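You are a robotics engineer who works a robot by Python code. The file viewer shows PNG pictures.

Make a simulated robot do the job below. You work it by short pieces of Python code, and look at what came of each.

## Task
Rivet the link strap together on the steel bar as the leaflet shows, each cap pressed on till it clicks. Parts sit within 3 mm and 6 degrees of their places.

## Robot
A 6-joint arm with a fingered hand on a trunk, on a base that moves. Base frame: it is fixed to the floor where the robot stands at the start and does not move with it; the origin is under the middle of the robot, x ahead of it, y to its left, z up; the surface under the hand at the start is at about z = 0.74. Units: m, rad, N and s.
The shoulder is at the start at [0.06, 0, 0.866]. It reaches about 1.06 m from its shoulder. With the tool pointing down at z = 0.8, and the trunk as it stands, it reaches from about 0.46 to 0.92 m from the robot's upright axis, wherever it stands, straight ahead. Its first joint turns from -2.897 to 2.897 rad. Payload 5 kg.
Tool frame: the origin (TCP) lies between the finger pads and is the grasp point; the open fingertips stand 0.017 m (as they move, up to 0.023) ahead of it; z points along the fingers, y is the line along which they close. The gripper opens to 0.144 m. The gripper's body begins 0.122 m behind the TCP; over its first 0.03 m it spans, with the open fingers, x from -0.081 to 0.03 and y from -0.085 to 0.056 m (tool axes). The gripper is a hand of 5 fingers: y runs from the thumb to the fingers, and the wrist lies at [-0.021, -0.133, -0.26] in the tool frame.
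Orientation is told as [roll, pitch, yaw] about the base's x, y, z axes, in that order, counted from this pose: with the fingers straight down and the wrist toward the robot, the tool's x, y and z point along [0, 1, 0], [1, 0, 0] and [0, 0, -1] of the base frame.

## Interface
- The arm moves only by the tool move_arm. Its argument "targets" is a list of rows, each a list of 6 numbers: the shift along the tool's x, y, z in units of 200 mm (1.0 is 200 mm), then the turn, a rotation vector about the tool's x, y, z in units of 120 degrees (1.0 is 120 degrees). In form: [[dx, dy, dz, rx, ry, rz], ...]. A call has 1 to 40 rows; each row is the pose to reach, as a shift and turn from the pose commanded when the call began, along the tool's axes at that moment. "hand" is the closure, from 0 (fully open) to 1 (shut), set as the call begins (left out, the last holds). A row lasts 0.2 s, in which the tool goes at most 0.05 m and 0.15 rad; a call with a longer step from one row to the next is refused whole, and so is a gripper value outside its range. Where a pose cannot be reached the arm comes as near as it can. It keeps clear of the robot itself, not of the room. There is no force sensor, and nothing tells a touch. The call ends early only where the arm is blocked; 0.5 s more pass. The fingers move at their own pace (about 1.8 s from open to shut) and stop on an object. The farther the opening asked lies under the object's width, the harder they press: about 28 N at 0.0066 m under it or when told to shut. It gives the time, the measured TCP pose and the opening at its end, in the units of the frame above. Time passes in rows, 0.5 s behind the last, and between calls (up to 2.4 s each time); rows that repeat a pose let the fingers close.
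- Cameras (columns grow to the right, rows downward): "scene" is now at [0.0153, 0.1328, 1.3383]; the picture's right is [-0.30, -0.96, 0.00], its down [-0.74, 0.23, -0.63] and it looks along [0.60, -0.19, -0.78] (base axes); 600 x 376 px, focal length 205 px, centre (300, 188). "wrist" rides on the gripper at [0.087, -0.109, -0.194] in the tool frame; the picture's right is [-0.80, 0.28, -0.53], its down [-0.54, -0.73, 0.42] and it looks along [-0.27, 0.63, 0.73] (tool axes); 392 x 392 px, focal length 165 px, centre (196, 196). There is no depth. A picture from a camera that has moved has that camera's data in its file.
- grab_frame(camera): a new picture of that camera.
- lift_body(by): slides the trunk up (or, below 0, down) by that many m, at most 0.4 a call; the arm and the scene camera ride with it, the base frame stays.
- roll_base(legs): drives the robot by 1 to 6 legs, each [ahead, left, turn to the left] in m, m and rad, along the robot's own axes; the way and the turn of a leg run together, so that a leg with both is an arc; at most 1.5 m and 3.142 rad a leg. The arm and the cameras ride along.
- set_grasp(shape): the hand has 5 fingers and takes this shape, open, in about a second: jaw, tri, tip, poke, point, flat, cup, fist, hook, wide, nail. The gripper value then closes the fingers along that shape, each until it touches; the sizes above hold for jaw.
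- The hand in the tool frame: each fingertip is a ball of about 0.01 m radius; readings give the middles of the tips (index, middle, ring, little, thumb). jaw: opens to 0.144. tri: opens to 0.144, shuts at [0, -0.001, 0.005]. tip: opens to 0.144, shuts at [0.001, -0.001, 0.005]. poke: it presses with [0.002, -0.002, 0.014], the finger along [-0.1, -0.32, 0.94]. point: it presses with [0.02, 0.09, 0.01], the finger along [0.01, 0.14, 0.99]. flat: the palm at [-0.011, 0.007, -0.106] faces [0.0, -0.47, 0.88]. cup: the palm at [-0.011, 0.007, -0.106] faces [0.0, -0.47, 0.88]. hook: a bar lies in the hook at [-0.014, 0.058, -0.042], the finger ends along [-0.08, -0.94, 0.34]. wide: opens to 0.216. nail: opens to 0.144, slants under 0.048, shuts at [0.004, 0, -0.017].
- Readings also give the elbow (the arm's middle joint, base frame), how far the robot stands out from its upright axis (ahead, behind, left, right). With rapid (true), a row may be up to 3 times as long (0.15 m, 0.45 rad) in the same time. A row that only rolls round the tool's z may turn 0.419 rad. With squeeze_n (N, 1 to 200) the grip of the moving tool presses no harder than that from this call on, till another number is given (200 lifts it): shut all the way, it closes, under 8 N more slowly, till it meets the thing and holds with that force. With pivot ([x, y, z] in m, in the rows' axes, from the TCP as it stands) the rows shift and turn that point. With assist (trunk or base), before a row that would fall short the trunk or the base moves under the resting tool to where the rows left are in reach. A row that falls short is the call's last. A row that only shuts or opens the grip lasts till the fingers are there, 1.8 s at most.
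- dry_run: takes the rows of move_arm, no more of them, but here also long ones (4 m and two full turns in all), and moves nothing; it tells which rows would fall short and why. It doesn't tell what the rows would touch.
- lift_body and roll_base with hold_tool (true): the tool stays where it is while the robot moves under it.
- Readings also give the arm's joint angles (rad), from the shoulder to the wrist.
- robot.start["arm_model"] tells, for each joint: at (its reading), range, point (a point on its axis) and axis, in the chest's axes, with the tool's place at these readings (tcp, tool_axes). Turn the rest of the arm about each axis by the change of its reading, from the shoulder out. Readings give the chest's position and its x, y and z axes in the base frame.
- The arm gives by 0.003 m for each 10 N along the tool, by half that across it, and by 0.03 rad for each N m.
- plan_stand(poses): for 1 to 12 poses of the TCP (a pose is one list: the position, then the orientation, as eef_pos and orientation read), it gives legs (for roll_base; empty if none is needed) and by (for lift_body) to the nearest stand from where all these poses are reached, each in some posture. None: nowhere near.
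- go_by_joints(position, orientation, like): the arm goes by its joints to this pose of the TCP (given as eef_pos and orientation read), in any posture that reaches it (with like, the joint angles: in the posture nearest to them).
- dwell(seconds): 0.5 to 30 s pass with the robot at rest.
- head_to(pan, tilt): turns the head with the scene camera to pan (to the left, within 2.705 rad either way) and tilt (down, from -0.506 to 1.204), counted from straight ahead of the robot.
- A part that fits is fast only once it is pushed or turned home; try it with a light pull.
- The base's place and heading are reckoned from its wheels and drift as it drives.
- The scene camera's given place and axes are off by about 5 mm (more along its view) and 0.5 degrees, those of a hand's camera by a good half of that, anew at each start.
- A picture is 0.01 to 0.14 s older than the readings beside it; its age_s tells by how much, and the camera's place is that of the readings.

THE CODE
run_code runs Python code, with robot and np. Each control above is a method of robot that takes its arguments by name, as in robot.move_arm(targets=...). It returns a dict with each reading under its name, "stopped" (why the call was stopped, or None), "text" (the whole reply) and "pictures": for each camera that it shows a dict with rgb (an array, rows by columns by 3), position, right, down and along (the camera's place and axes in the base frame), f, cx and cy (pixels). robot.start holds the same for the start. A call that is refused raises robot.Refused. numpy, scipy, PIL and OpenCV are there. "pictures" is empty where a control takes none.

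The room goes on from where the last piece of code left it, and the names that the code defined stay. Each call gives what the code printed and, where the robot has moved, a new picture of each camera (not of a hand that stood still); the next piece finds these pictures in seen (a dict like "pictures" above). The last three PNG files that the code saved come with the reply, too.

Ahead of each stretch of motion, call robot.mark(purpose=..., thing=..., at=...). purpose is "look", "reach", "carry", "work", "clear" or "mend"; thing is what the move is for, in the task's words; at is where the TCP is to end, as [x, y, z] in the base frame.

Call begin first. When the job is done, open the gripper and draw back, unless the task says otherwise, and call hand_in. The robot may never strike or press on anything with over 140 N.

Request:
begin()

```text
The code runs in /workdir/runs/start0.
t: 0.0
eef_pos: [0.4911, -0.1041, 1.0399]
orientation: [-0.003, -0.001, -0.002]
width: 0.1438
shape: jaw
fingertips: [[0.0098, 0.0809, 0.005], [-0.0158, 0.0819, 0.0067], [-0.0388, 0.0829, 0.0002], [-0.061, 0.08, -0.0258], [-0.0003, -0.0822, 0.0032]]
joint angles: [0.398, -0.339, 0.0, 1.789, -0.098, 1.293, -0.806]
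elbow: [-0.0127, 0.0288, 1.2114]
trunk travel left (down, up): [-0.275, 0.315]
robot x, y, heading: [-0.0017, 0.0009, 0.001]
stands out: [0.598, 0.319, 0.319, 0.319]
chest position: [0.0008, 0.0002, 0.8659]
chest axes: [[1.0, 0.0, -0.0003], [0.0, 1.0, -0.0002], [0.0003, 0.0002, 1.0]]
head pan, tilt: [-0.3, 0.888]
at 0 s; pictures: scene, wrist
```

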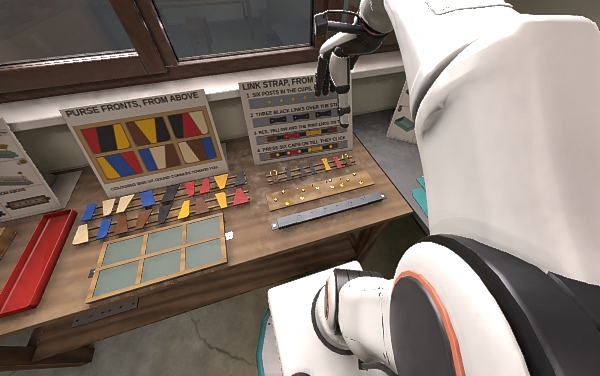

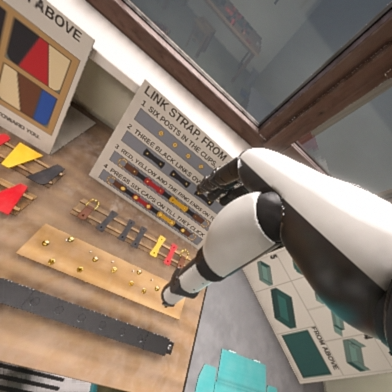

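```python
from PIL import Image
import cv2
print(robot.start.keys())
for k,v in robot.start.items():
    if k not in('pictures','text'): print(k,v)
P=robot.start['pictures']
for c in P:
    print(c,{k:v for k,v in P[c].items() if k!='rgb'})
def crop(p,box,s,name):
    im=Image.fromarray(p['rgb']).crop(box)
    im=im.resize((im.width*s,im.height*s),Image.LANCZOS); im.save(name)
crop(P['scene'],(230,70,400,240),6,'a.png')
crop(P['wrist'],(80,70,250,260),6,'b.png')
crop(P['wrist'],(0,190,220,380),5,'c.png')
```

```text
dict_keys(['stopped', 'text', 't', 'eef_pos', 'orientation', 'width', 'shape', 'fingertips', 'joint angles', 'elbow', 'trunk travel left (down, up)', 'robot x, y, heading', 'stands out', 'chest position', 'chest axes', 'head pan, tilt', 'pictures', 'arm_model'])
stopped None
t 0.0
eef_pos [0.4911, -0.1041, 1.0399]
orientation [-0.003, -0.001, -0.002]
width 0.1438
shape jaw
fingertips [[0.0098, 0.0809, 0.005], [-0.0158, 0.0819, 0.0067], [-0.0388, 0.0829, 0.0002], [-0.061, 0.08, -0.0258], [-0.0003, -0.0822, 0.0032]]
joint angles [0.398, -0.339, 0.0, 1.789, -0.098, 1.293, -0.806]
elbow [-0.0127, 0.0288, 1.2114]
trunk travel left (down, up) [-0.275, 0.315]
robot x, y, heading [-0.0017, 0.0009, 0.001]
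stands out [0.598, 0.319, 0.319, 0.319]
chest position [0.0008, 0.0002, 0.8659]
chest axes [[1.0, 0.0, -0.0003], [0.0, 1.0, -0.0002], [0.0003, 0.0002, 1.0]]
head pan, tilt [-0.3, 0.888]
arm_model {'at': [0.39811, -0.33859, 0.0, 1.78966, -0.09721, 1.29294, -0.80669], 'range': [[-2.86234, 2.86234], [-1.46608, 2.05949], [0.0, 0.0], [0.03491, 2.56563], [-2.86234, 2.86234], [-2.86234, 2.86234], [-3.00197, 3.00197]], 'point': [[0.0598, -0.0001, -0.1714], [0.0598, -0.0002, 0.0003], [0.0273, 0.0135, 0.1003], [-0.0146, 0.031, 0.3469], [0.1013, -0.0177, 0.4015], [0.3566, -0.1251, 0.4348], [0.3987, -0.1252, 0.3789]], 'axis': [[0.0003, 0.0002, -1.0], [0.3876, 0.9218, 0.0003], [0.0, 0.0, 0.0], [0.3876, 0.9218, 0.0003], [0.9152, -0.3849, 0.1196], [0.8011, 0.5981, -0.0233], [0.602, -0.0011, -0.7985]], 'slides': [False, False, False, False, False, False, False], 'tcp': [0.49, -0.1041, 0.1746], 'tool_axes': [[0.0013, 1.0, -0.0005], [1.0, -0.0012, 0.0002], [0.0002, -0.0005, -1.0]]}
scene {'position': array([0.0153, 0.1328, 1.3383]), 'right': array([-2.964e-01, -9.551e-01,  3.000e-04]), 'down': array([-0.7412,  0.2298, -0.6307]), 'along': array([ 0.6023, -0.1871, -0.776 ]), 'f': 205.2, 'cx': 300.0, 'cy': 188.0, 'age_s': 0.048}
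wrist {'position': array([ 0.3816, -0.0154,  1.2342]), 'right': array([ 0.2827, -0.796 ,  0.5352]), 'down': array([-0.7257, -0.5423, -0.4234]), 'along': array([ 0.6273, -0.2687, -0.7309]), 'f': 165.3, 'cx': 196.0, 'cy': 196.0, 'age_s': 0.043}
at 0 s; pictures: a.png, b.png, c.png
```

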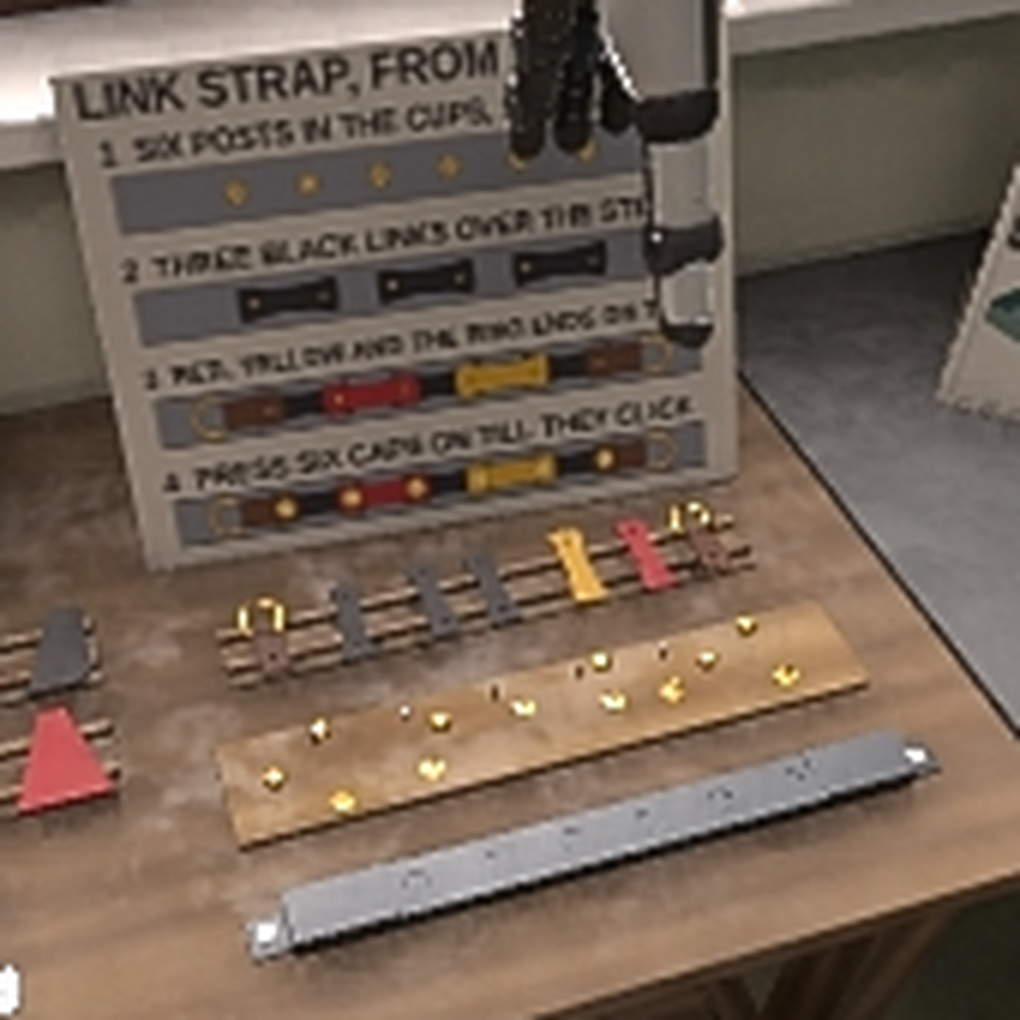

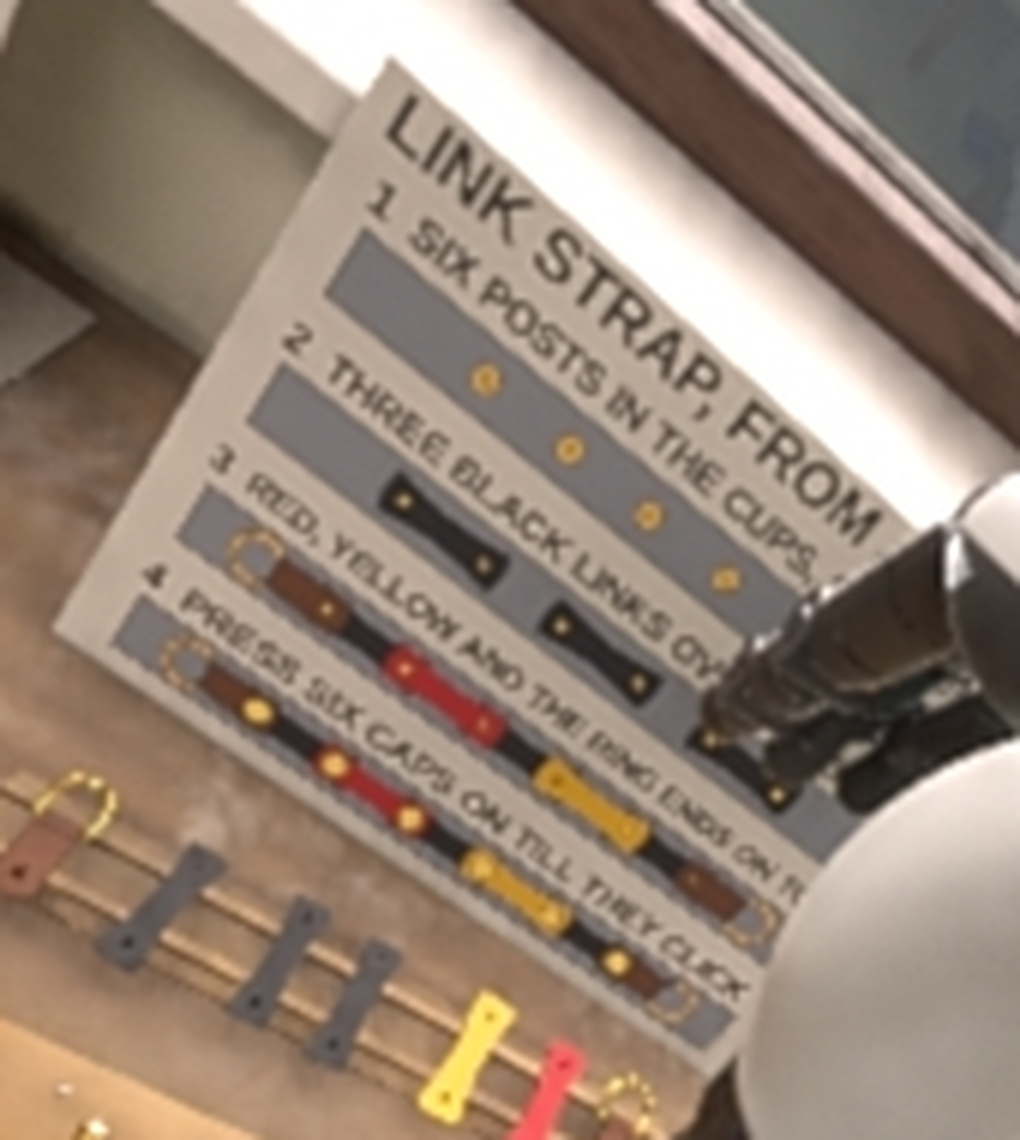

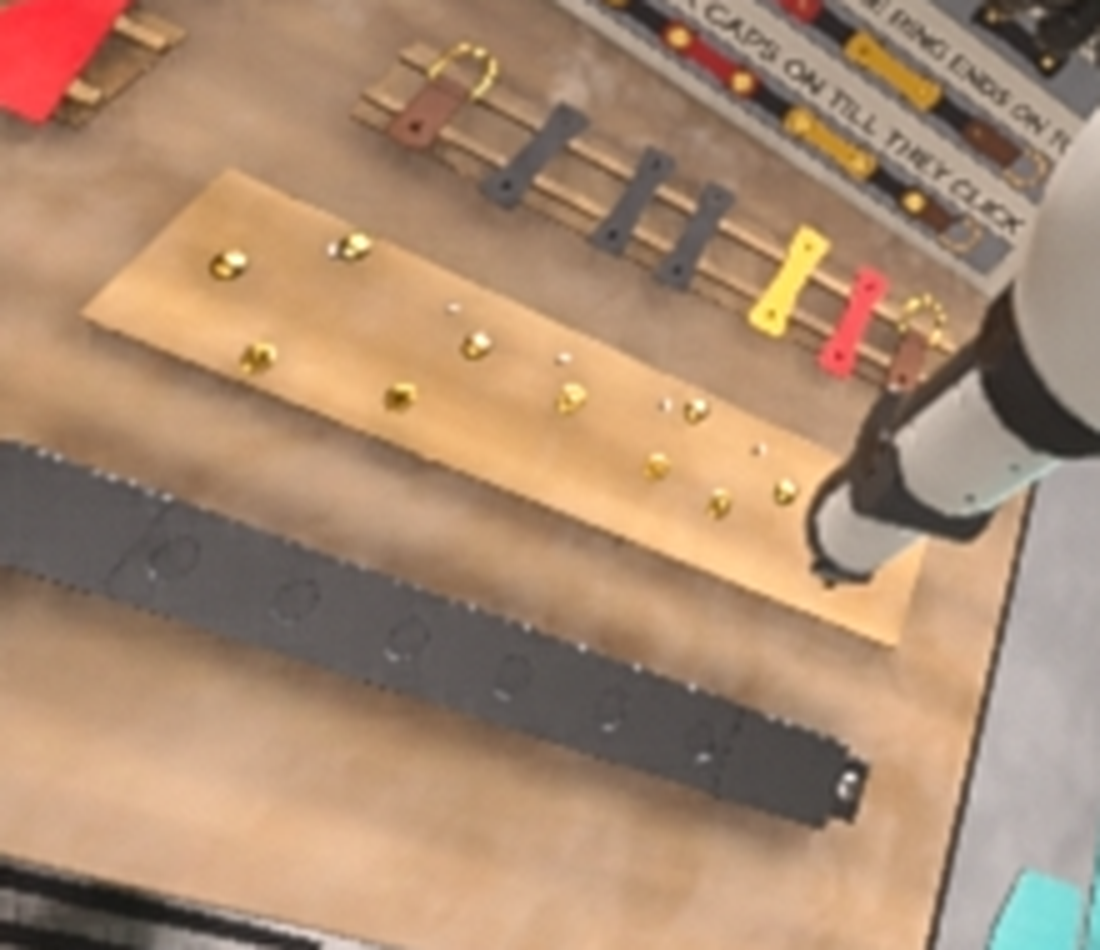

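```python
from scipy.spatial.transform import Rotation as Rot
np.set_printoptions(precision=4,suppress=True,linewidth=150)
def ray(p,u,v):
    d=p['along']+p['right']*(u-p['cx'])/p['f']+p['down']*(v-p['cy'])/p['f']
    return d/np.linalg.norm(d)
def onz(p,u,v,z):
    d=ray(p,u,v); return p['position']+d*(z-p['position'][2])/d[2]
def proj(p,X):
    d=np.asarray(X)-p['position']; a=d@p['along']
    return np.stack([p['cx']+p['f']*(d@p['right'])/a,p['cy']+p['f']*(d@p['down'])/a],-1)
def tri(obs):
    A=np.zeros((3,3));b=np.zeros(3)
    for p,u,v in obs:
        d=ray(p,u,v);M=np.eye(3)-np.outer(d,d);A+=M;b+=M@p['position']
    X=np.linalg.solve(A,b)
    return X,[proj(p,X)-[u,v] for p,u,v in obs]
def top(p,z,x0,x1,y0,y1,res=0.0005,name=None,grid=0.02):
    # picture: up=+x, left=+y ; pixel centres at +0.5
    xs=np.arange(x1,x0,-res);ys=np.arange(y1,y0,-res)
    Y,X=np.meshgrid(ys,xs)
    uv=proj(p,np.stack([X,Y,np.full_like(X,z)],-1)).astype(np.float32)
    im=cv2.remap(p['rgb'],uv[...,0]-.5,uv[...,1]-.5,cv2.INTER_CUBIC)
    if grid:
        for x in np.arange(np.ceil(x0/grid)*grid,x1,grid):
            r=int(round((x1-x)/res)); cv2.line(im,(0,r),(8,r),(0,255,0),1);cv2.putText(im,'%.3f'%x,(10,r+4),0,0.35,(0,255,0),1)
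        for y in np.arange(np.ceil(y0/grid)*grid,y1,grid):
            c=int(round((y1-y)/res)); cv2.line(im,(c,0),(c,8),(0,255,0),1);cv2.putText(im,'%d'%round(y*1000),(c-12,20),0,0.35,(0,255,0),1)
    if name: Image.fromarray(im).save(name)
    return im
S=P['scene'];W=P['wrist']
pairs={'cap1':((273,777),(228,264)),'post1':((343,801),(258,357)),'post2':((432,768),(400,396)),'cap2':((319,728),(352,246)),'cap3':((439,720),(477,344)),'post3':((524,707),(570,398)),'post4':((613,701),(656,465)),'cap4':((600,661),(696,410)),'post5':((671,691),(719,503)),'cap5':((707,658),(785,491)),
'boardNL':((242,846),(82,315)),'boardFL':((214,748),(230,168)),'boardNR':((868,682),(893,645)),'screwR':((915,755),(848,785)),'yel':((578,566),(790,281)),'red':((645,554),(853,322)),'cup1':((416,882),(175,555)),'cup6':((799,772),(706,740))}
for k,(s,w) in pairs.items():
    X,r=tri([(S,230+s[0]/6,70+s[1]/6),(W,w[0]/5,190+w[1]/5)])
    print(k,X,r)
top(S,0.745,0.40,0.72,-0.30,0.22,name='a.png');top(W,0.745,0.40,0.72,-0.30,0.22,name='b.png');
```

```text
cap1 [0.4394 0.0906 0.7616] [array([-0.2129, -0.0547]), array([0.1776, 0.292 ])]
post1 [0.4133 0.0569 0.7592] [array([-0.4773, -0.0973]), array([0.4419, 0.646 ])]
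post2 [0.4204 0.0013 0.7592] [array([-0.4822, -0.0605]), array([0.4458, 0.6058])]
cap2 [0.4651 0.0569 0.7636] [array([-0.2999, -0.0715]), array([0.2507, 0.3951])]
cap3 [ 0.4506 -0.0129  0.7625] [array([-0.3908, -0.0473]), array([0.3487, 0.4741])]
post3 [ 0.446  -0.0639  0.7617] [array([-0.7629, -0.0322]), array([0.7169, 0.8743])]
post4 [ 0.4353 -0.1171  0.7601] [array([-0.9027,  0.0464]), array([0.8936, 0.968 ])]
cap4 [ 0.4641 -0.1211  0.7644] [array([-0.6142,  0.0321]), array([0.5984, 0.6395])]
post5 [ 0.4316 -0.1542  0.7604] [array([-0.8084,  0.0957]), array([0.8314, 0.8238])]
cap5 [ 0.4477 -0.1845  0.7628] [array([-1.0463,  0.1667]), array([1.0931, 1.0143])]
boardNL [0.404  0.118  0.7541] [array([-0.4235, -0.1163]), array([0.4028, 0.6156])]
boardFL [0.4739 0.1188 0.7569] [array([-0.1519, -0.0468]), array([0.1133, 0.207 ])]
boardNR [ 0.4058 -0.2759  0.7542] [array([-1.0522,  0.32  ]), array([1.2098, 0.9412])]
screwR [ 0.3483 -0.2746  0.7525] [array([-1.0765,  0.3241]), array([1.2647, 1.0514])]
yel [ 0.5429 -0.1369  0.7681] [array([-0.7458,  0.0237]), array([0.6869, 0.7383])]
red [ 0.5388 -0.1821  0.7695] [array([-0.9123,  0.1095]), array([0.8926, 0.8408])]
cup1 [0.3473 0.0334 0.7633] [array([-0.4624, -0.0582]), array([0.4689, 0.6398])]
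cup6 [ 0.3474 -0.1916  0.7705] [array([-1.3635,  0.2677]), array([1.5385, 1.4826])]
at 0 s; pictures: a.png, b.png
```

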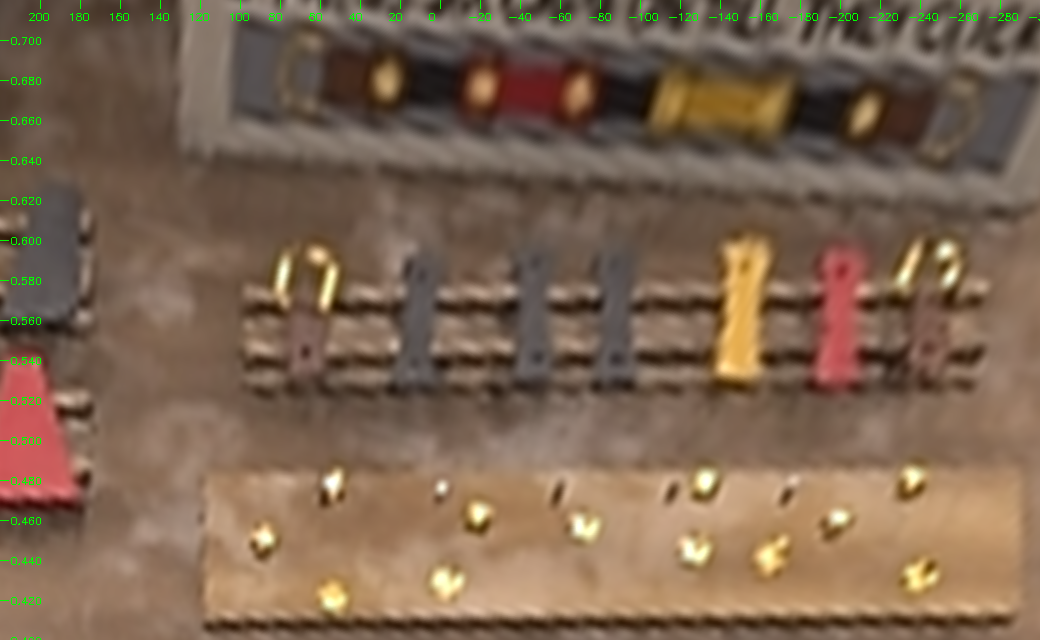

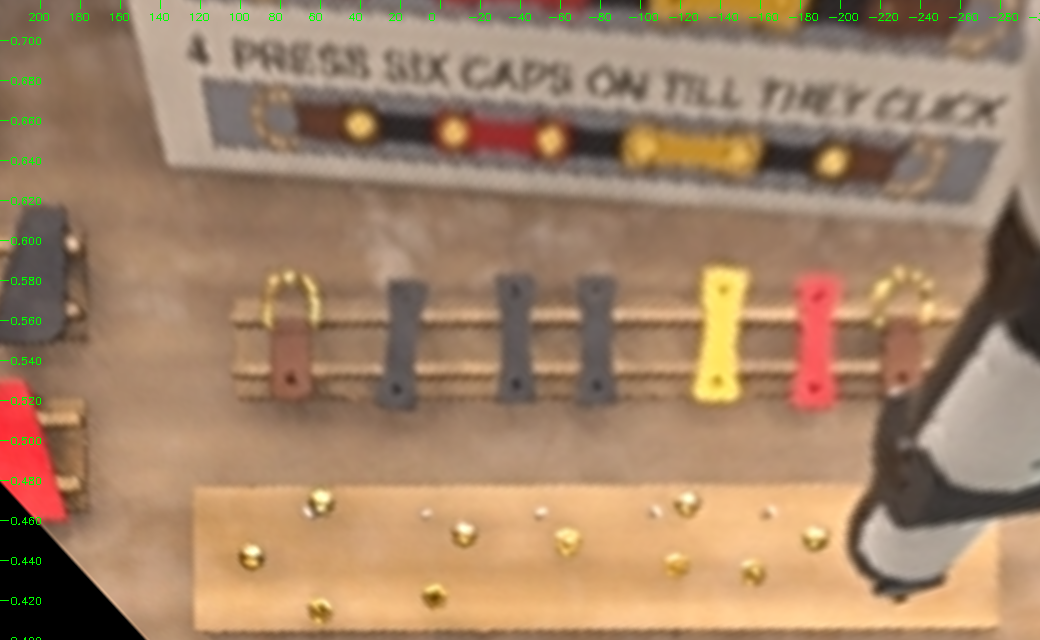

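```python
fr=[robot.grab_frame(camera='wrist') for i in range(4)]
print(fr[0].keys(), fr[0]['text'])
a=np.stack([f['pictures']['wrist']['rgb'].astype(float) for f in fr])
print(a.std(0).mean(), [f['pictures']['wrist']['position'] for f in fr])
poses=[[0.347,0.035,0.78,0,0,0],[0.347,-0.19,0.78,0,0,0],[0.46,0.09,0.76,0,0,0],[0.46,-0.23,0.76,0,0,0],[0.55,0.07,0.77,0,0,-1.57],[0.55,-0.23,0.77,0,0,1.57],[0.55,-0.18,0.77,0,0,-1.57],[0.55,0.02,0.77,0,0,1.57]]
print(robot.plan_stand(poses=poses)['text'])
for ps in poses: print(ps,robot.plan_stand(poses=[ps])['text'])
top(S,0.762,0.28,0.50,-0.32,0.18,name='a.png');top(W,0.762,0.28,0.50,-0.32,0.18,name='b.png');
```

```text
dict_keys(['stopped', 'text', 'taken', 'pictures']) taken
6.761439213956862 [array([ 0.3816, -0.0154,  1.2342]), array([ 0.3816, -0.0154,  1.2342]), array([ 0.3816, -0.0154,  1.2342]), array([ 0.3816, -0.0154,  1.2342])]
legs: [[-0.075, -0.075, 0.0], [0.0, 0.0, -0.262]]
by: 0.0
[0.347, 0.035, 0.78, 0, 0, 0] legs: [[-0.15, 0.0, 0.0]]
by: 0.0
[0.347, -0.19, 0.78, 0, 0, 0] legs: [[0.0, 0.075, 0.0]]
by: 0.0
[0.46, 0.09, 0.76, 0, 0, 0] legs: []
by: 0.0
[0.46, -0.23, 0.76, 0, 0, 0] legs: []
by: 0.0
[0.55, 0.07, 0.77, 0, 0, -1.57] legs: []
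by: 0.0
[0.55, -0.23, 0.77, 0, 0, 1.57] legs: [[0.0, -0.075, 0.0]]
by: 0.0
[0.55, -0.18, 0.77, 0, 0, -1.57] legs: []
by: 0.0
[0.55, 0.02, 0.77, 0, 0, 1.57] legs: []
by: 0.0
at 0 s; pictures: scene, wrist, a.png, b.png
```

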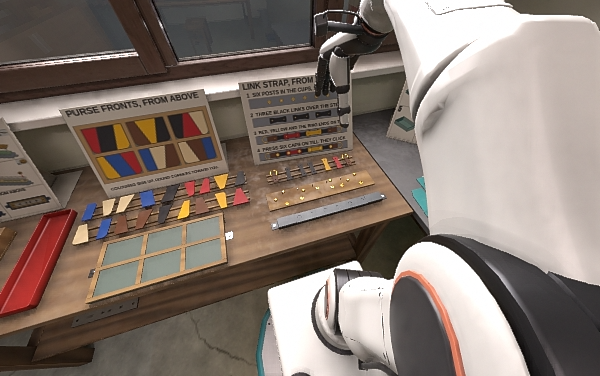

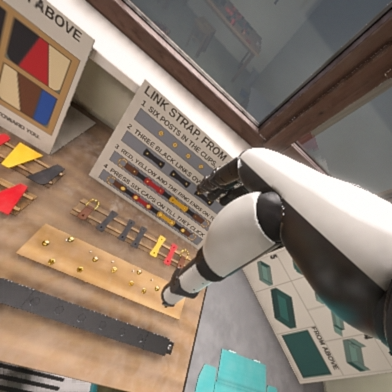

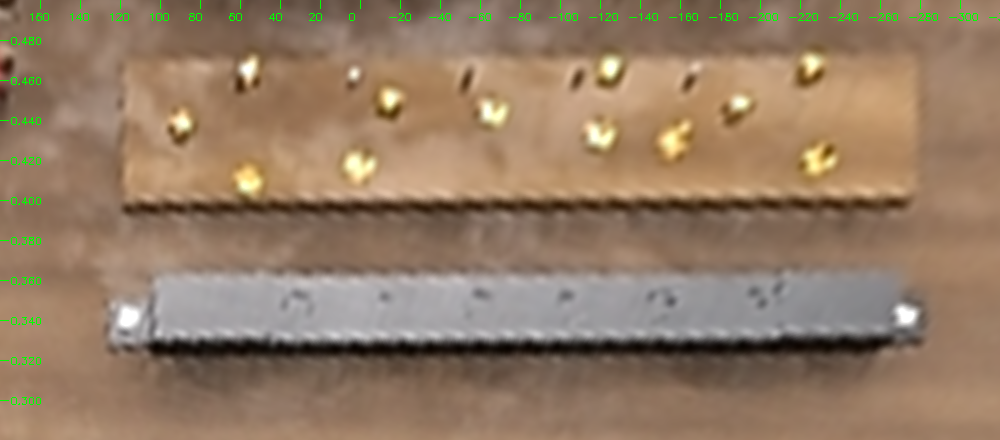

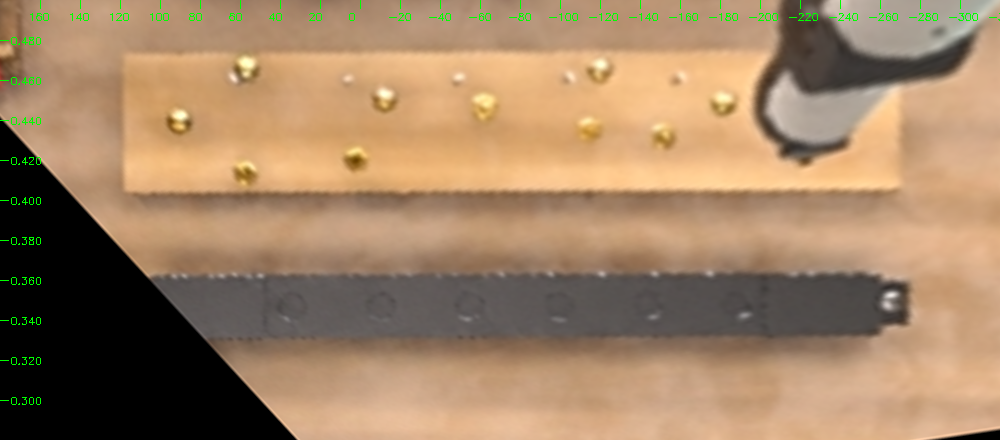

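```python
print([x.mean() for x in a])
import time
def grab(cam='wrist',n=8):
    fs=[robot.grab_frame(camera=cam)['pictures'][cam] for i in range(n)]
    p=dict(fs[0]); st=np.stack([f['rgb'].astype(np.float32) for f in fs])
    p['f32']=st.mean(0); p['rgb']=np.clip(p['f32']+.5,0,255).astype(np.uint8); p['sd']=st.std(0)
    return p
t=time.time();W0=grab('wrist',16);print(time.time()-t);t=time.time();S0=grab('scene',16);print(time.time()-t)
print(W0['sd'].mean(),S0['sd'].mean())
Image.fromarray(np.clip(W0['sd']*10,0,255).astype(np.uint8)).resize((784,784)).save('a.png')
crop(W0,(0,210,200,370),6,'b.png')
crop(S0,(255,140,400,240),8,'c.png')
```

```text
[np.float64(119.23209513397195), np.float64(129.77497657226155), np.float64(123.7945018568652), np.float64(137.1224142718312)]
4.441143751144409
4.887205123901367
3.5633543 0.7533699
at 0 s; pictures: a.png, b.png, c.png
```

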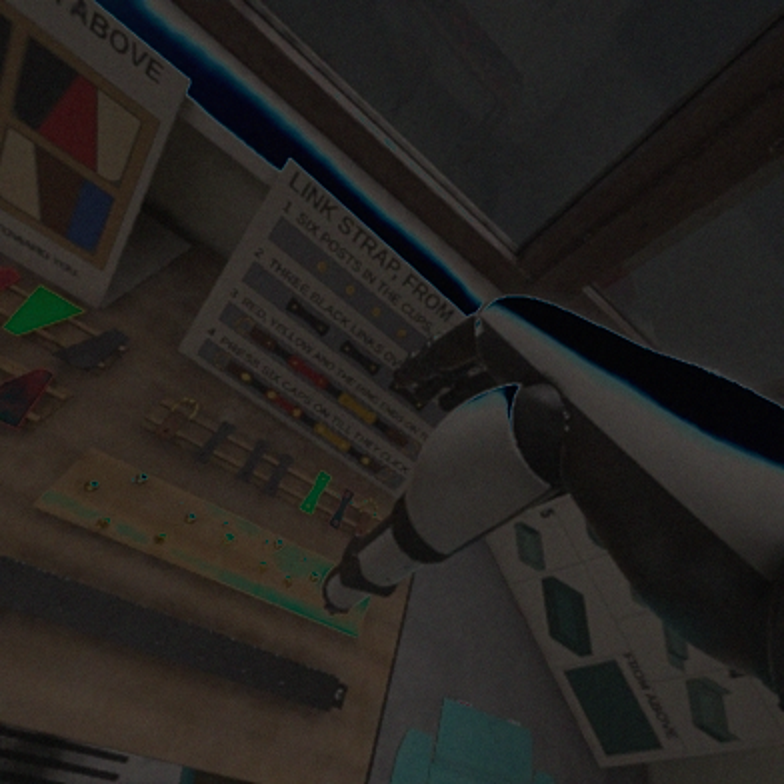

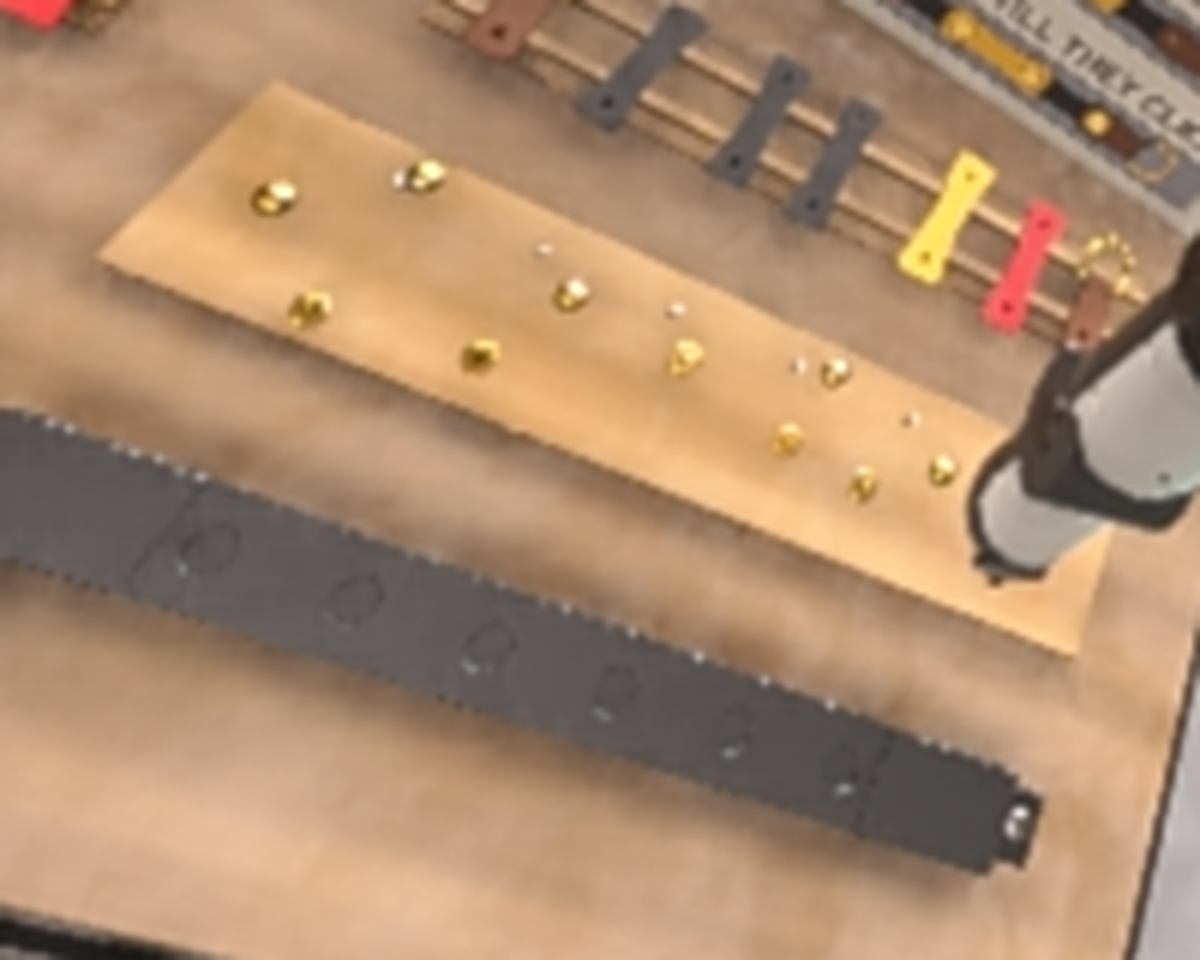

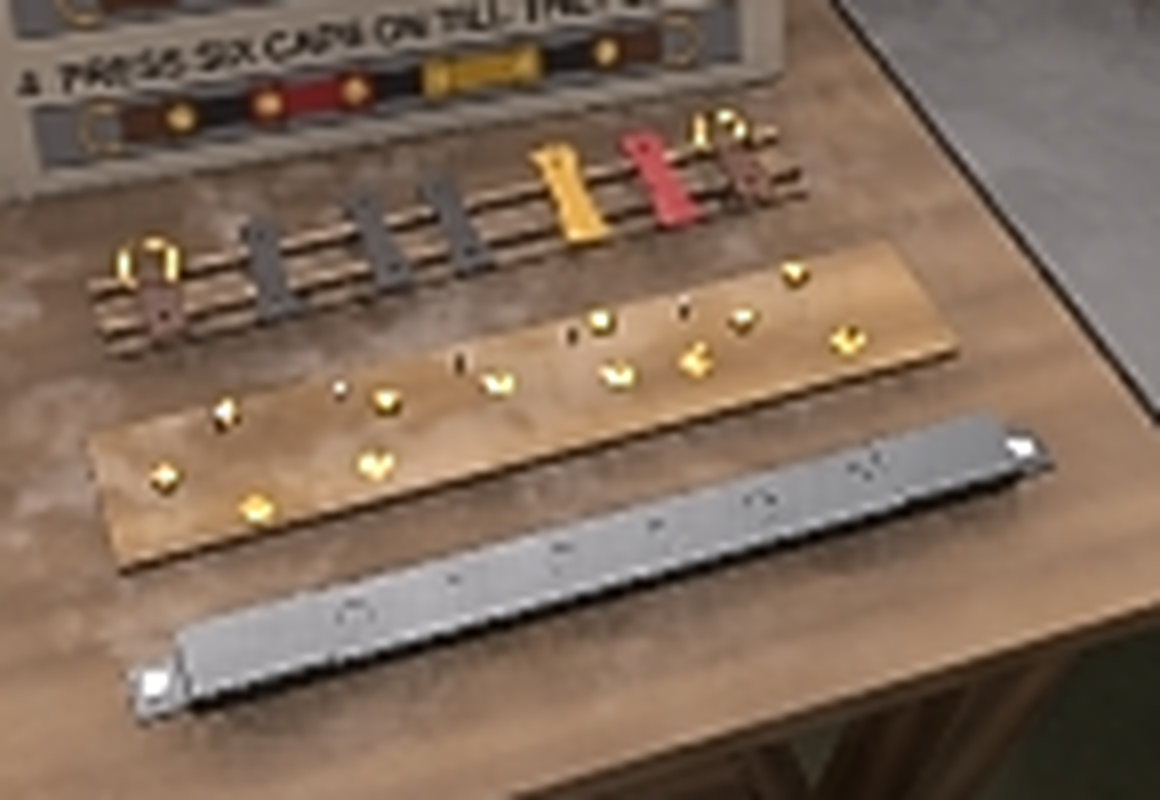

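```python
R0=np.array([[0,1,0],[1,0,0],[0,0,-1.]]).T
def ori2R(o): return Rot.from_euler('xyz',o).as_matrix()@R0
def R2ori(R): return Rot.from_matrix(R@R0.T).as_euler('xyz')
def Ryaw(y): return ori2R([0,0,y])
def row(p0,Rr0,p1,R1):
    return list(Rr0.T@(np.asarray(p1)-p0)/0.2)+list(Rot.from_matrix(Rr0.T@R1).as_rotvec()/np.deg2rad(120))
AM=robot.start['arm_model']
def fk(q):
    T=np.eye(4)
    for i in range(7):
        ax=np.array(AM['axis'][i]);
        if np.linalg.norm(ax)<.5: continue
        ax=ax/np.linalg.norm(ax);pt=np.array(AM['point'][i])
        Rm=Rot.from_rotvec(ax*(q[i]-AM['at'][i])).as_matrix()
        M=np.eye(4);M[:3,:3]=Rm;M[:3,3]=pt-Rm@pt
        T=T@M
    return T[:3,:3]@np.array(AM['tcp'])+T[:3,3], T[:3,:3]@np.array(AM['tool_axes']).T
from scipy.optimize import least_squares
def ik(p,R,q0):
    idx=[0,1,3,4,5,6]
    def f(x):
        q=np.zeros(7);q[idx]=x;pp,RR=fk(q)
        return np.r_[pp-p,0.3*Rot.from_matrix(RR@R.T).as_rotvec()]
    s=least_squares(f,np.array(q0)[idx]);q=np.zeros(7);q[idx]=s.x;return q,s.cost
pc=np.array([0.4908,-0.1039,1.0405]);Rc=R0.copy()
for back,left in [(0.15,0),(0.2,0),(0.2,-0.08),(0.15,-0.08)]:
    print('---',back,left)
    for ps in poses:
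        p=np.array(ps[:3])+[back,-left,0]
        q,c=ik(p-[0,0,0.866],Ryaw(ps[5]),AM['at'])
        r=robot.dry_run(targets=[row(pc,Rc,p+[0,0,.06],Ryaw(ps[5])),row(pc,Rc,p,Ryaw(ps[5]))])
        print(ps,np.round(q,2),'%.0e'%c,r['text'][:200].replace('\n',' | '))
```

```text
0.63 -1.19] 3e-22 every row is in reach | fingertips at the last pose, as now bent (base frame): [[0.69, -0.221, 0.755], [0.691, -0.246, 0.754], [0.692, -0.269, 0.76], [0.689, -0.291, 0.786], [0.526, -0.23, 0.757]]
[0.55, 0.07, 0.77, 0, 0, -1.57] [-0.32  0.67  0.    1.22 -1.18  1.81  1.44] 3e-24 every row is in reach | fingertips at the last pose, as now bent (base frame): [[0.709, -0.011, 0.765], [0.684, -0.012, 0.764], [0.661, -0.013, 0.77], [0.639, -0.01, 0.796], [0.7, 0.153, 0.767]]
[0.55, -0.23, 0.77, 0, 0, 1.57] [ 0.5   1.25  0.    0.21 -0.43  2.56 -2.95] 5e-06 would fall short: row 1, 2 (row 1: the arm is stretched; short by 0.017 m and 0.087 rad; the last pose is in reach with the trunk moved by 0.05 m; with assist the robot looks for a place from which th
[0.55, -0.18, 0.77, 0, 0, -1.57] [ 0.07  0.57  0.    1.37 -1.11  1.46  1.32] 9e-26 every row is in reach | fingertips at the last pose, as now bent (base frame): [[0.708, -0.261, 0.765], [0.683, -0.262, 0.764], [0.66, -0.263, 0.77], [0.638, -0.26, 0.796], [0.699, -0.097, 0.767]]
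[0.55, 0.02, 0.77, 0, 0, 1.57] [ 0.17  0.73  0.    1.11  0.1   1.75 -2.41] 2e-28 every row is in reach | fingertips at the last pose, as now bent (base frame): [[0.691, 0.101, 0.765], [0.716, 0.102, 0.764], [0.739, 0.102, 0.77], [0.761, 0.099, 0.796], [0.699, -0.063, 0.767]]
--- 0.2 0
[0.347, 0.035, 0.78, 0, 0, 0] [-0.04 -0.15  0.    2.28 -0.17  0.43 -0.02] 1e-22 every row is in reach | fingertips at the last pose, as now bent (base frame): [[0.628, 0.044, 0.775], [0.629, 0.019, 0.774], [0.63, -0.004, 0.78], [0.627, -0.026, 0.806], [0.464, 0.035, 0.777]]
[0.347, -0.19, 0.78, 0, 0, 0] [ 0.54  0.01  0.    2.11  0.48  0.63 -1.17] 7e-24 every row is in reach | fingertips at the last pose, as now bent (base frame): [[0.627, -0.181, 0.775], [0.628, -0.206, 0.774], [0.629, -0.229, 0.78], [0.626, -0.251, 0.806], [0.463, -0.19, 0.777]]
[0.46, 0.09, 0.76, 0, 0, 0] [-0.15  0.19  0.    1.95 -0.35  0.43  0.23] 5e-21 every row is in reach | fingertips at the last pose, as now bent (base frame): [[0.741, 0.099, 0.755], [0.742, 0.074, 0.754], [0.743, 0.051, 0.76], [0.74, 0.029, 0.786], [0.577, 0.09, 0.757]]
[0.46, -0.23, 0.76, 0, 0, 0] [ 0.49  0.34  0.    1.75  0.42  0.64 -1.08] 1e-23 every row is in reach | fingertips at the last pose, as now bent (base frame): [[0.74, -0.221, 0.755], [0.741, -0.246, 0.754], [0.742, -0.269, 0.76], [0.739, -0.291, 0.786], [0.576, -0.23, 0.757]]
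[0.55, 0.07, 0.77, 0, 0, -1.57] [-0.3   0.84  0.    0.93 -1.24  1.93  1.3 ] 5e-21 every row is in reach | fingertips at the last pose, as now bent (base frame): [[0.759, -0.012, 0.765], [0.734, -0.012, 0.764], [0.711, -0.013, 0.77], [0.689, -0.01, 0.796], [0.75, 0.153, 0.767]]
[0.55, -0.23, 0.77, 0, 0, 1.57] [ 0.48  1.25  0.    0.21 -0.29  2.38 -2.81] 6e-04 would fall short: row 1, 2 (row 1: the arm is stretched; short by 0.055 m and 0.244 rad; no clear posture reaches the last pose from here; it does with the base 0.1 m ahead and 0.0 to the left and the
[0.55, -0.18, 0.77, 0, 0, -1.57] [ 0.07  0.73  0.    1.12 -1.13  1.56  1.22] 8e-24 every row is in reach | fingertips at the last pose, as now bent (base frame): [[0.758, -0.262, 0.765], [0.733, -0.262, 0.764], [0.71, -0.263, 0.77], [0.688, -0.26, 0.796], [0.749, -0.097, 0.767]]
[0.55, 0.02, 0.77, 0, 0, 1.57] [ 0.16  0.94  0.    0.76  0.03  1.9  -2.38] 4e-20 every row is in reach | fingertips at the last pose, as now bent (base frame): [[0.741, 0.101, 0.765], [0.766, 0.101, 0.764], [0.789, 0.102, 0.77], [0.811, 0.099, 0.796], [0.749, -0.063, 0.767]]
--- 0.2 -0.08
[0.347, 0.035, 0.78, 0, 0, 0] [-0.26 -0.12  0.    2.24 -0.51  0.48  0.45] 4e-30 every row is in reach | fingertips at the last pose, as now bent (base frame): [[0.628, 0.124, 0.775], [0.629, 0.099, 0.774], [0.63, 0.076, 0.78], [0.627, 0.054, 0.806], [0.464, 0.115, 0.777]]
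[0.347, -0.19, 0.78, 0, 0, 0] [ 0.35 -0.09  0.    2.21  0.36  0.52 -0.88] 2e-24 every row is in reach | fingertips at the last pose, as now bent (base frame): [[0.627, -0.101, 0.775], [0.628, -0.126, 0.774], [0.629, -0.149, 0.78], [0.626, -0.171, 0.806], [0.463, -0.11, 0.777]]
[0.46, 0.09, 0.76, 0, 0, 0] [-0.31  0.23  0.    1.89 -0.58  0.51  0.53] 5e-25 every row is in reach | fingertips at the last pose, as now bent (base frame): [[0.741, 0.179, 0.755], [0.742, 0.154, 0.754], [0.743, 0.131, 0.76], [0.74, 0.109, 0.786], [0.577, 0.17, 0.757]]
[0.46, -0.23, 0.76, 0, 0, 0] [ 0.35  0.25  0.    1.86  0.35  0.53 -0.86] 1e-19 every row is in reach | fingertips at the last pose, as now bent (base frame): [[0.74, -0.141, 0.755], [0.741, -0.166, 0.754], [0.742, -0.189, 0.76], [0.739, -0.211, 0.786], [0.576, -0.15, 0.757]]
[0.55, 0.07, 0.77, 0, 0, -1.57] [-0.4   0.97  0.    0.7  -1.33  2.14  1.22] 1e-28 every row is in reach | fingertips at the last pose, as now bent (base frame): [[0.759, 0.068, 0.765], [0.734, 0.068, 0.764], [0.711, 0.067, 0.77], [0.689, 0.07, 0.796], [0.75, 0.233, 0.767]]
[0.55, -0.23, 0.77, 0, 0, 1.57] [ 0.38  1.25  0.    0.21 -0.27  2.38 -2.71] 6e-05 would fall short: row 1, 2 (row 1: the arm is stretched; short by 0.026 m and 0.122 rad; the last pose is in reach with the trunk moved by 0.1 m; with assist the robot looks for a place from which the
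[0.55, -0.18, 0.77, 0, 0, -1.57] [-0.05  0.73  0.    1.12 -1.16  1.65  1.28] 1e-23 every row is in reach | fingertips at the last pose, as now bent (base frame): [[0.758, -0.182, 0.765], [0.733, -0.182, 0.764], [0.71, -0.183, 0.77], [0.688, -0.18, 0.796], [0.749, -0.017, 0.767]]
[0.55, 0.02, 0.77, 0, 0, 1.57] [ 0.05  0.9   0.    0.83  0.1   1.77 -2.25] 3e-21 every row is in reach | fingertips at the last pose, as now bent (base frame): [[0.741, 0.181, 0.765], [0.766, 0.181, 0.764], [0.789, 0.182, 0.77], [0.811, 0.179, 0.796], [0.75, 0.017, 0.767]]
--- 0.15 -0.08
[0.347, 0.035, 0.78, 0, 0, 0] [-0.3  -0.26  0.    2.37 -0.56  0.51  0.5 ] 1e-21 every row is in reach | fingertips at the last pose, as now bent (base frame): [[0.578, 0.124, 0.775], [0.579, 0.099, 0.774], [0.58, 0.076, 0.78], [0.577, 0.054, 0.806], [0.414, 0.115, 0.777]]
[0.347, -0.19, 0.78, 0, 0, 0] [ 0.41 -0.22  0.    2.34  0.4   0.56 -0.96] 1e-25 every row is in reach | fingertips at the last pose, as now bent (base frame): [[0.577, -0.101, 0.775], [0.578, -0.126, 0.774], [0.579, -0.149, 0.78], [0.576, -0.171, 0.806], [0.413, -0.11, 0.777]]
[0.46, 0.09, 0.76, 0, 0, 0] [-0.34  0.11  0.    2.04 -0.64  0.49  0.63] 4e-27 every row is in reach | fingertips at the last pose, as now bent (base frame): [[0.691, 0.179, 0.755], [0.692, 0.154, 0.754], [0.693, 0.131, 0.76], [0.69, 0.109, 0.786], [0.527, 0.17, 0.757]]
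[0.46, -0.23, 0.76, 0, 0, 0] [ 0.39  0.13  0.    2.02  0.43  0.52 -0.96] 4e-20 every row is in reach | fingertips at the last pose, as now bent (base frame): [[0.69, -0.141, 0.755], [0.691, -0.166, 0.754], [0.692, -0.189, 0.76], [0.689, -0.211, 0.786], [0.526, -0.15, 0.757]]
[0.55, 0.07, 0.77, 0, 0, -1.57] [-0.43  0.77  0.    1.06 -1.23  1.97  1.41] 2e-23 every row is in reach | fingertips at the last pose, as now bent (base frame): [[0.709, 0.069, 0.765], [0.684, 0.068, 0.764], [0.661, 0.067, 0.77], [0.639, 0.07, 0.796], [0.7, 0.233, 0.767]]
[0.55, -0.23, 0.77, 0, 0, 1.57] [ 0.4   0.93  0.    0.77 -0.13  2.1  -2.69] 8e-20 every row is in reach | fingertips at the last pose, as now bent (base frame): [[0.691, -0.069, 0.765], [0.716, -0.068, 0.764], [0.739, -0.068, 0.77], [0.761, -0.071, 0.796], [0.699, -0.233, 0.767]]
[0.55, -0.18, 0.77, 0, 0, -1.57] [-0.05  0.57  0.    1.38 -1.13  1.56  1.38] 9e-26 every row is in reach | fingertips at the last pose, as now bent (base frame): [[0.708, -0.181, 0.765], [0.683, -0.182, 0.764], [0.66, -0.183, 0.77], [0.638, -0.18, 0.796], [0.699, -0.017, 0.767]]
[0.55, 0.02, 0.77, 0, 0, 1.57] [ 0.05  0.7   0.    1.16  0.17  1.63 -2.28] 1e-20 every row is in reach | fingertips at the last pose, as now bent (base frame): [[0.691, 0.181, 0.765], [0.716, 0.182, 0.764], [0.739, 0.182, 0.77], [0.761, 0.179, 0.796], [0.7, 0.017, 0.767]]
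at 0 s; pictures: scene, wrist
```

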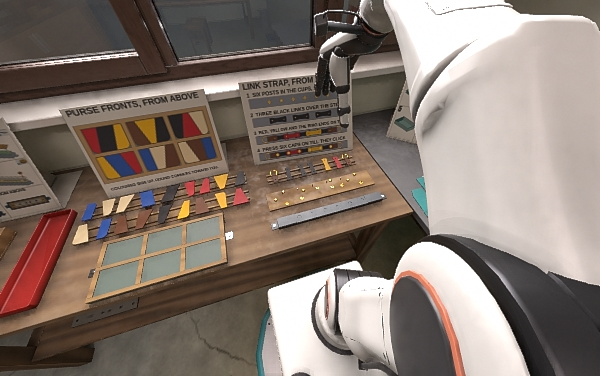

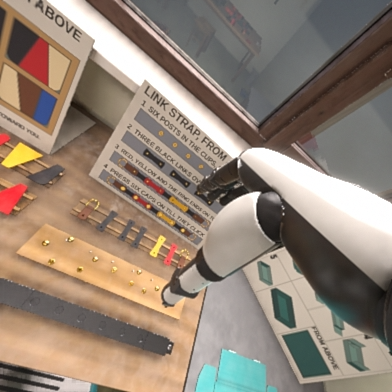

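```python
pairs={'TL':((52,75),(390,60)),'BL':((152,572),(55,632)),'BR':((735,478),(712,1070)),'r4cap1':((287,508),(258,712)),'r4cap6':((605,459),(617,962)),'r1p1':((236,191),(486,380)),'r1p4':((448,166),(727,579))}
for k,(s,w) in pairs.items():
    X,r=tri([(S,230+s[0]/6,70+s[1]/6),(W,80+w[0]/6,70+w[1]/6)])
    print(k,X,r)
```

```text
TL [0.7695 0.1176 1.0167] [array([0.618 , 1.0527]), array([ 0.2262, -1.9344])]
BL [0.6295 0.1295 0.7593] [array([-0.1509, -0.0703]), array([0.0859, 0.2014])]
BR [ 0.6058 -0.2788  0.7538] [array([-2.0328,  0.452 ]), array([2.0222, 1.6114])]
r4cap1 [0.6328 0.0343 0.7877] [array([-0.191 , -0.0703]), array([0.1193, 0.2388])]
r4cap6 [ 0.6153 -0.1831  0.7891] [array([-0.8556,  0.0722]), array([0.795 , 0.7759])]
r1p1 [0.7208 0.028  0.9604] [array([0.323 , 0.3051]), array([-0.0707, -0.6852])]
r1p4 [ 0.7011 -0.0977  0.9676] [array([-0.0504, -0.0132]), array([0.0355, 0.0401])]
at 0 s; pictures: none, as the robot has not moved
```

```python
def show(r):
    print({k:r[k] for k in ('t','stopped','eef_pos','orientation','width','joint angles','robot x, y, heading','chest position') if k in r}); print(np.array(r['fingertips']))
robot.mark(purpose='reach',thing='first post',at=[0.413,0.057,0.76])
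r=robot.roll_base(legs=[[-0.15,-0.08,0]]);show(r)
r=robot.set_grasp(shape='nail');show(r);print(r['text'])
W1=grab('wrist',4);S1=grab('scene',4)
print({k:v for k,v in W1.items() if k not in('rgb','f32','sd')})
crop(W1,(0,0,392,392),3,'a.png')
```

```text
{'t': 1.6, 'stopped': None, 'eef_pos': [0.3363, -0.1861, 1.0393], 'orientation': [-0.001, -0.001, -0.004], 'width': 0.1436, 'joint angles': [0.398, -0.339, 0.0, 1.791, -0.096, 1.292, -0.806], 'robot x, y, heading': [-0.1533, -0.0839, -0.001], 'chest position': [-0.1547, -0.08, 0.866]}
[[ 0.0098  0.0809  0.005 ]
 [-0.0158  0.0819  0.0067]
 [-0.0388  0.0829  0.0002]
 [-0.061   0.08   -0.0258]
 [-0.0003 -0.0822  0.0032]]
{'t': 2.5, 'stopped': None, 'eef_pos': [0.3358, -0.1865, 1.0398], 'orientation': [-0.003, -0.001, -0.004], 'width': 0.14, 'joint angles': [0.398, -0.339, 0.0, 1.791, -0.098, 1.292, -0.805], 'robot x, y, heading': [-0.1535, -0.084, -0.001], 'chest position': [-0.1551, -0.0802, 0.8661]}
[[-0.0002  0.076   0.0048]
 [-0.0121 -0.0052 -0.0648]
 [-0.0362 -0.011  -0.0706]
 [-0.052  -0.0121 -0.0798]
 [-0.0003 -0.0822  0.0032]]
t: 2.5
eef_pos: [0.3358, -0.1865, 1.0398]
orientation: [-0.003, -0.001, -0.004]
width: 0.14
shape: nail
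fingertips: [[-0.0002, 0.076, 0.0048], [-0.0121, -0.0052, -0.0648], [-0.0362, -0.011, -0.0706], [-0.052, -0.0121, -0.0798], [-0.0003, -0.0822, 0.0032]]
joint angles: [0.398, -0.339, 0.0, 1.791, -0.098, 1.292, -0.805]
elbow: [-0.1709, -0.0476, 1.2123]
trunk travel left (down, up): [-0.275, 0.315]
robot x, y, heading: [-0.1535, -0.084, -0.001]
stands out: [0.58, 0.319, 0.319, 0.319]
chest position: [-0.1551, -0.0802, 0.8661]
chest axes: [[1.0, -0.0015, -0.0002], [0.0015, 1.0, -0.0002], [0.0002, 0.0002, 1.0]]
head pan, tilt: [-0.3, 0.888]
{'position': array([ 0.227 , -0.0969,  1.2343]), 'right': array([ 0.2788, -0.7968,  0.5361]), 'down': array([-0.7274, -0.5397, -0.4238]), 'along': array([ 0.627 , -0.2718, -0.7301]), 'f': 165.3, 'cx': 196.0, 'cy': 196.0, 'age_s': 0.05}
at 2 s; pictures: scene, wrist, a.png
```

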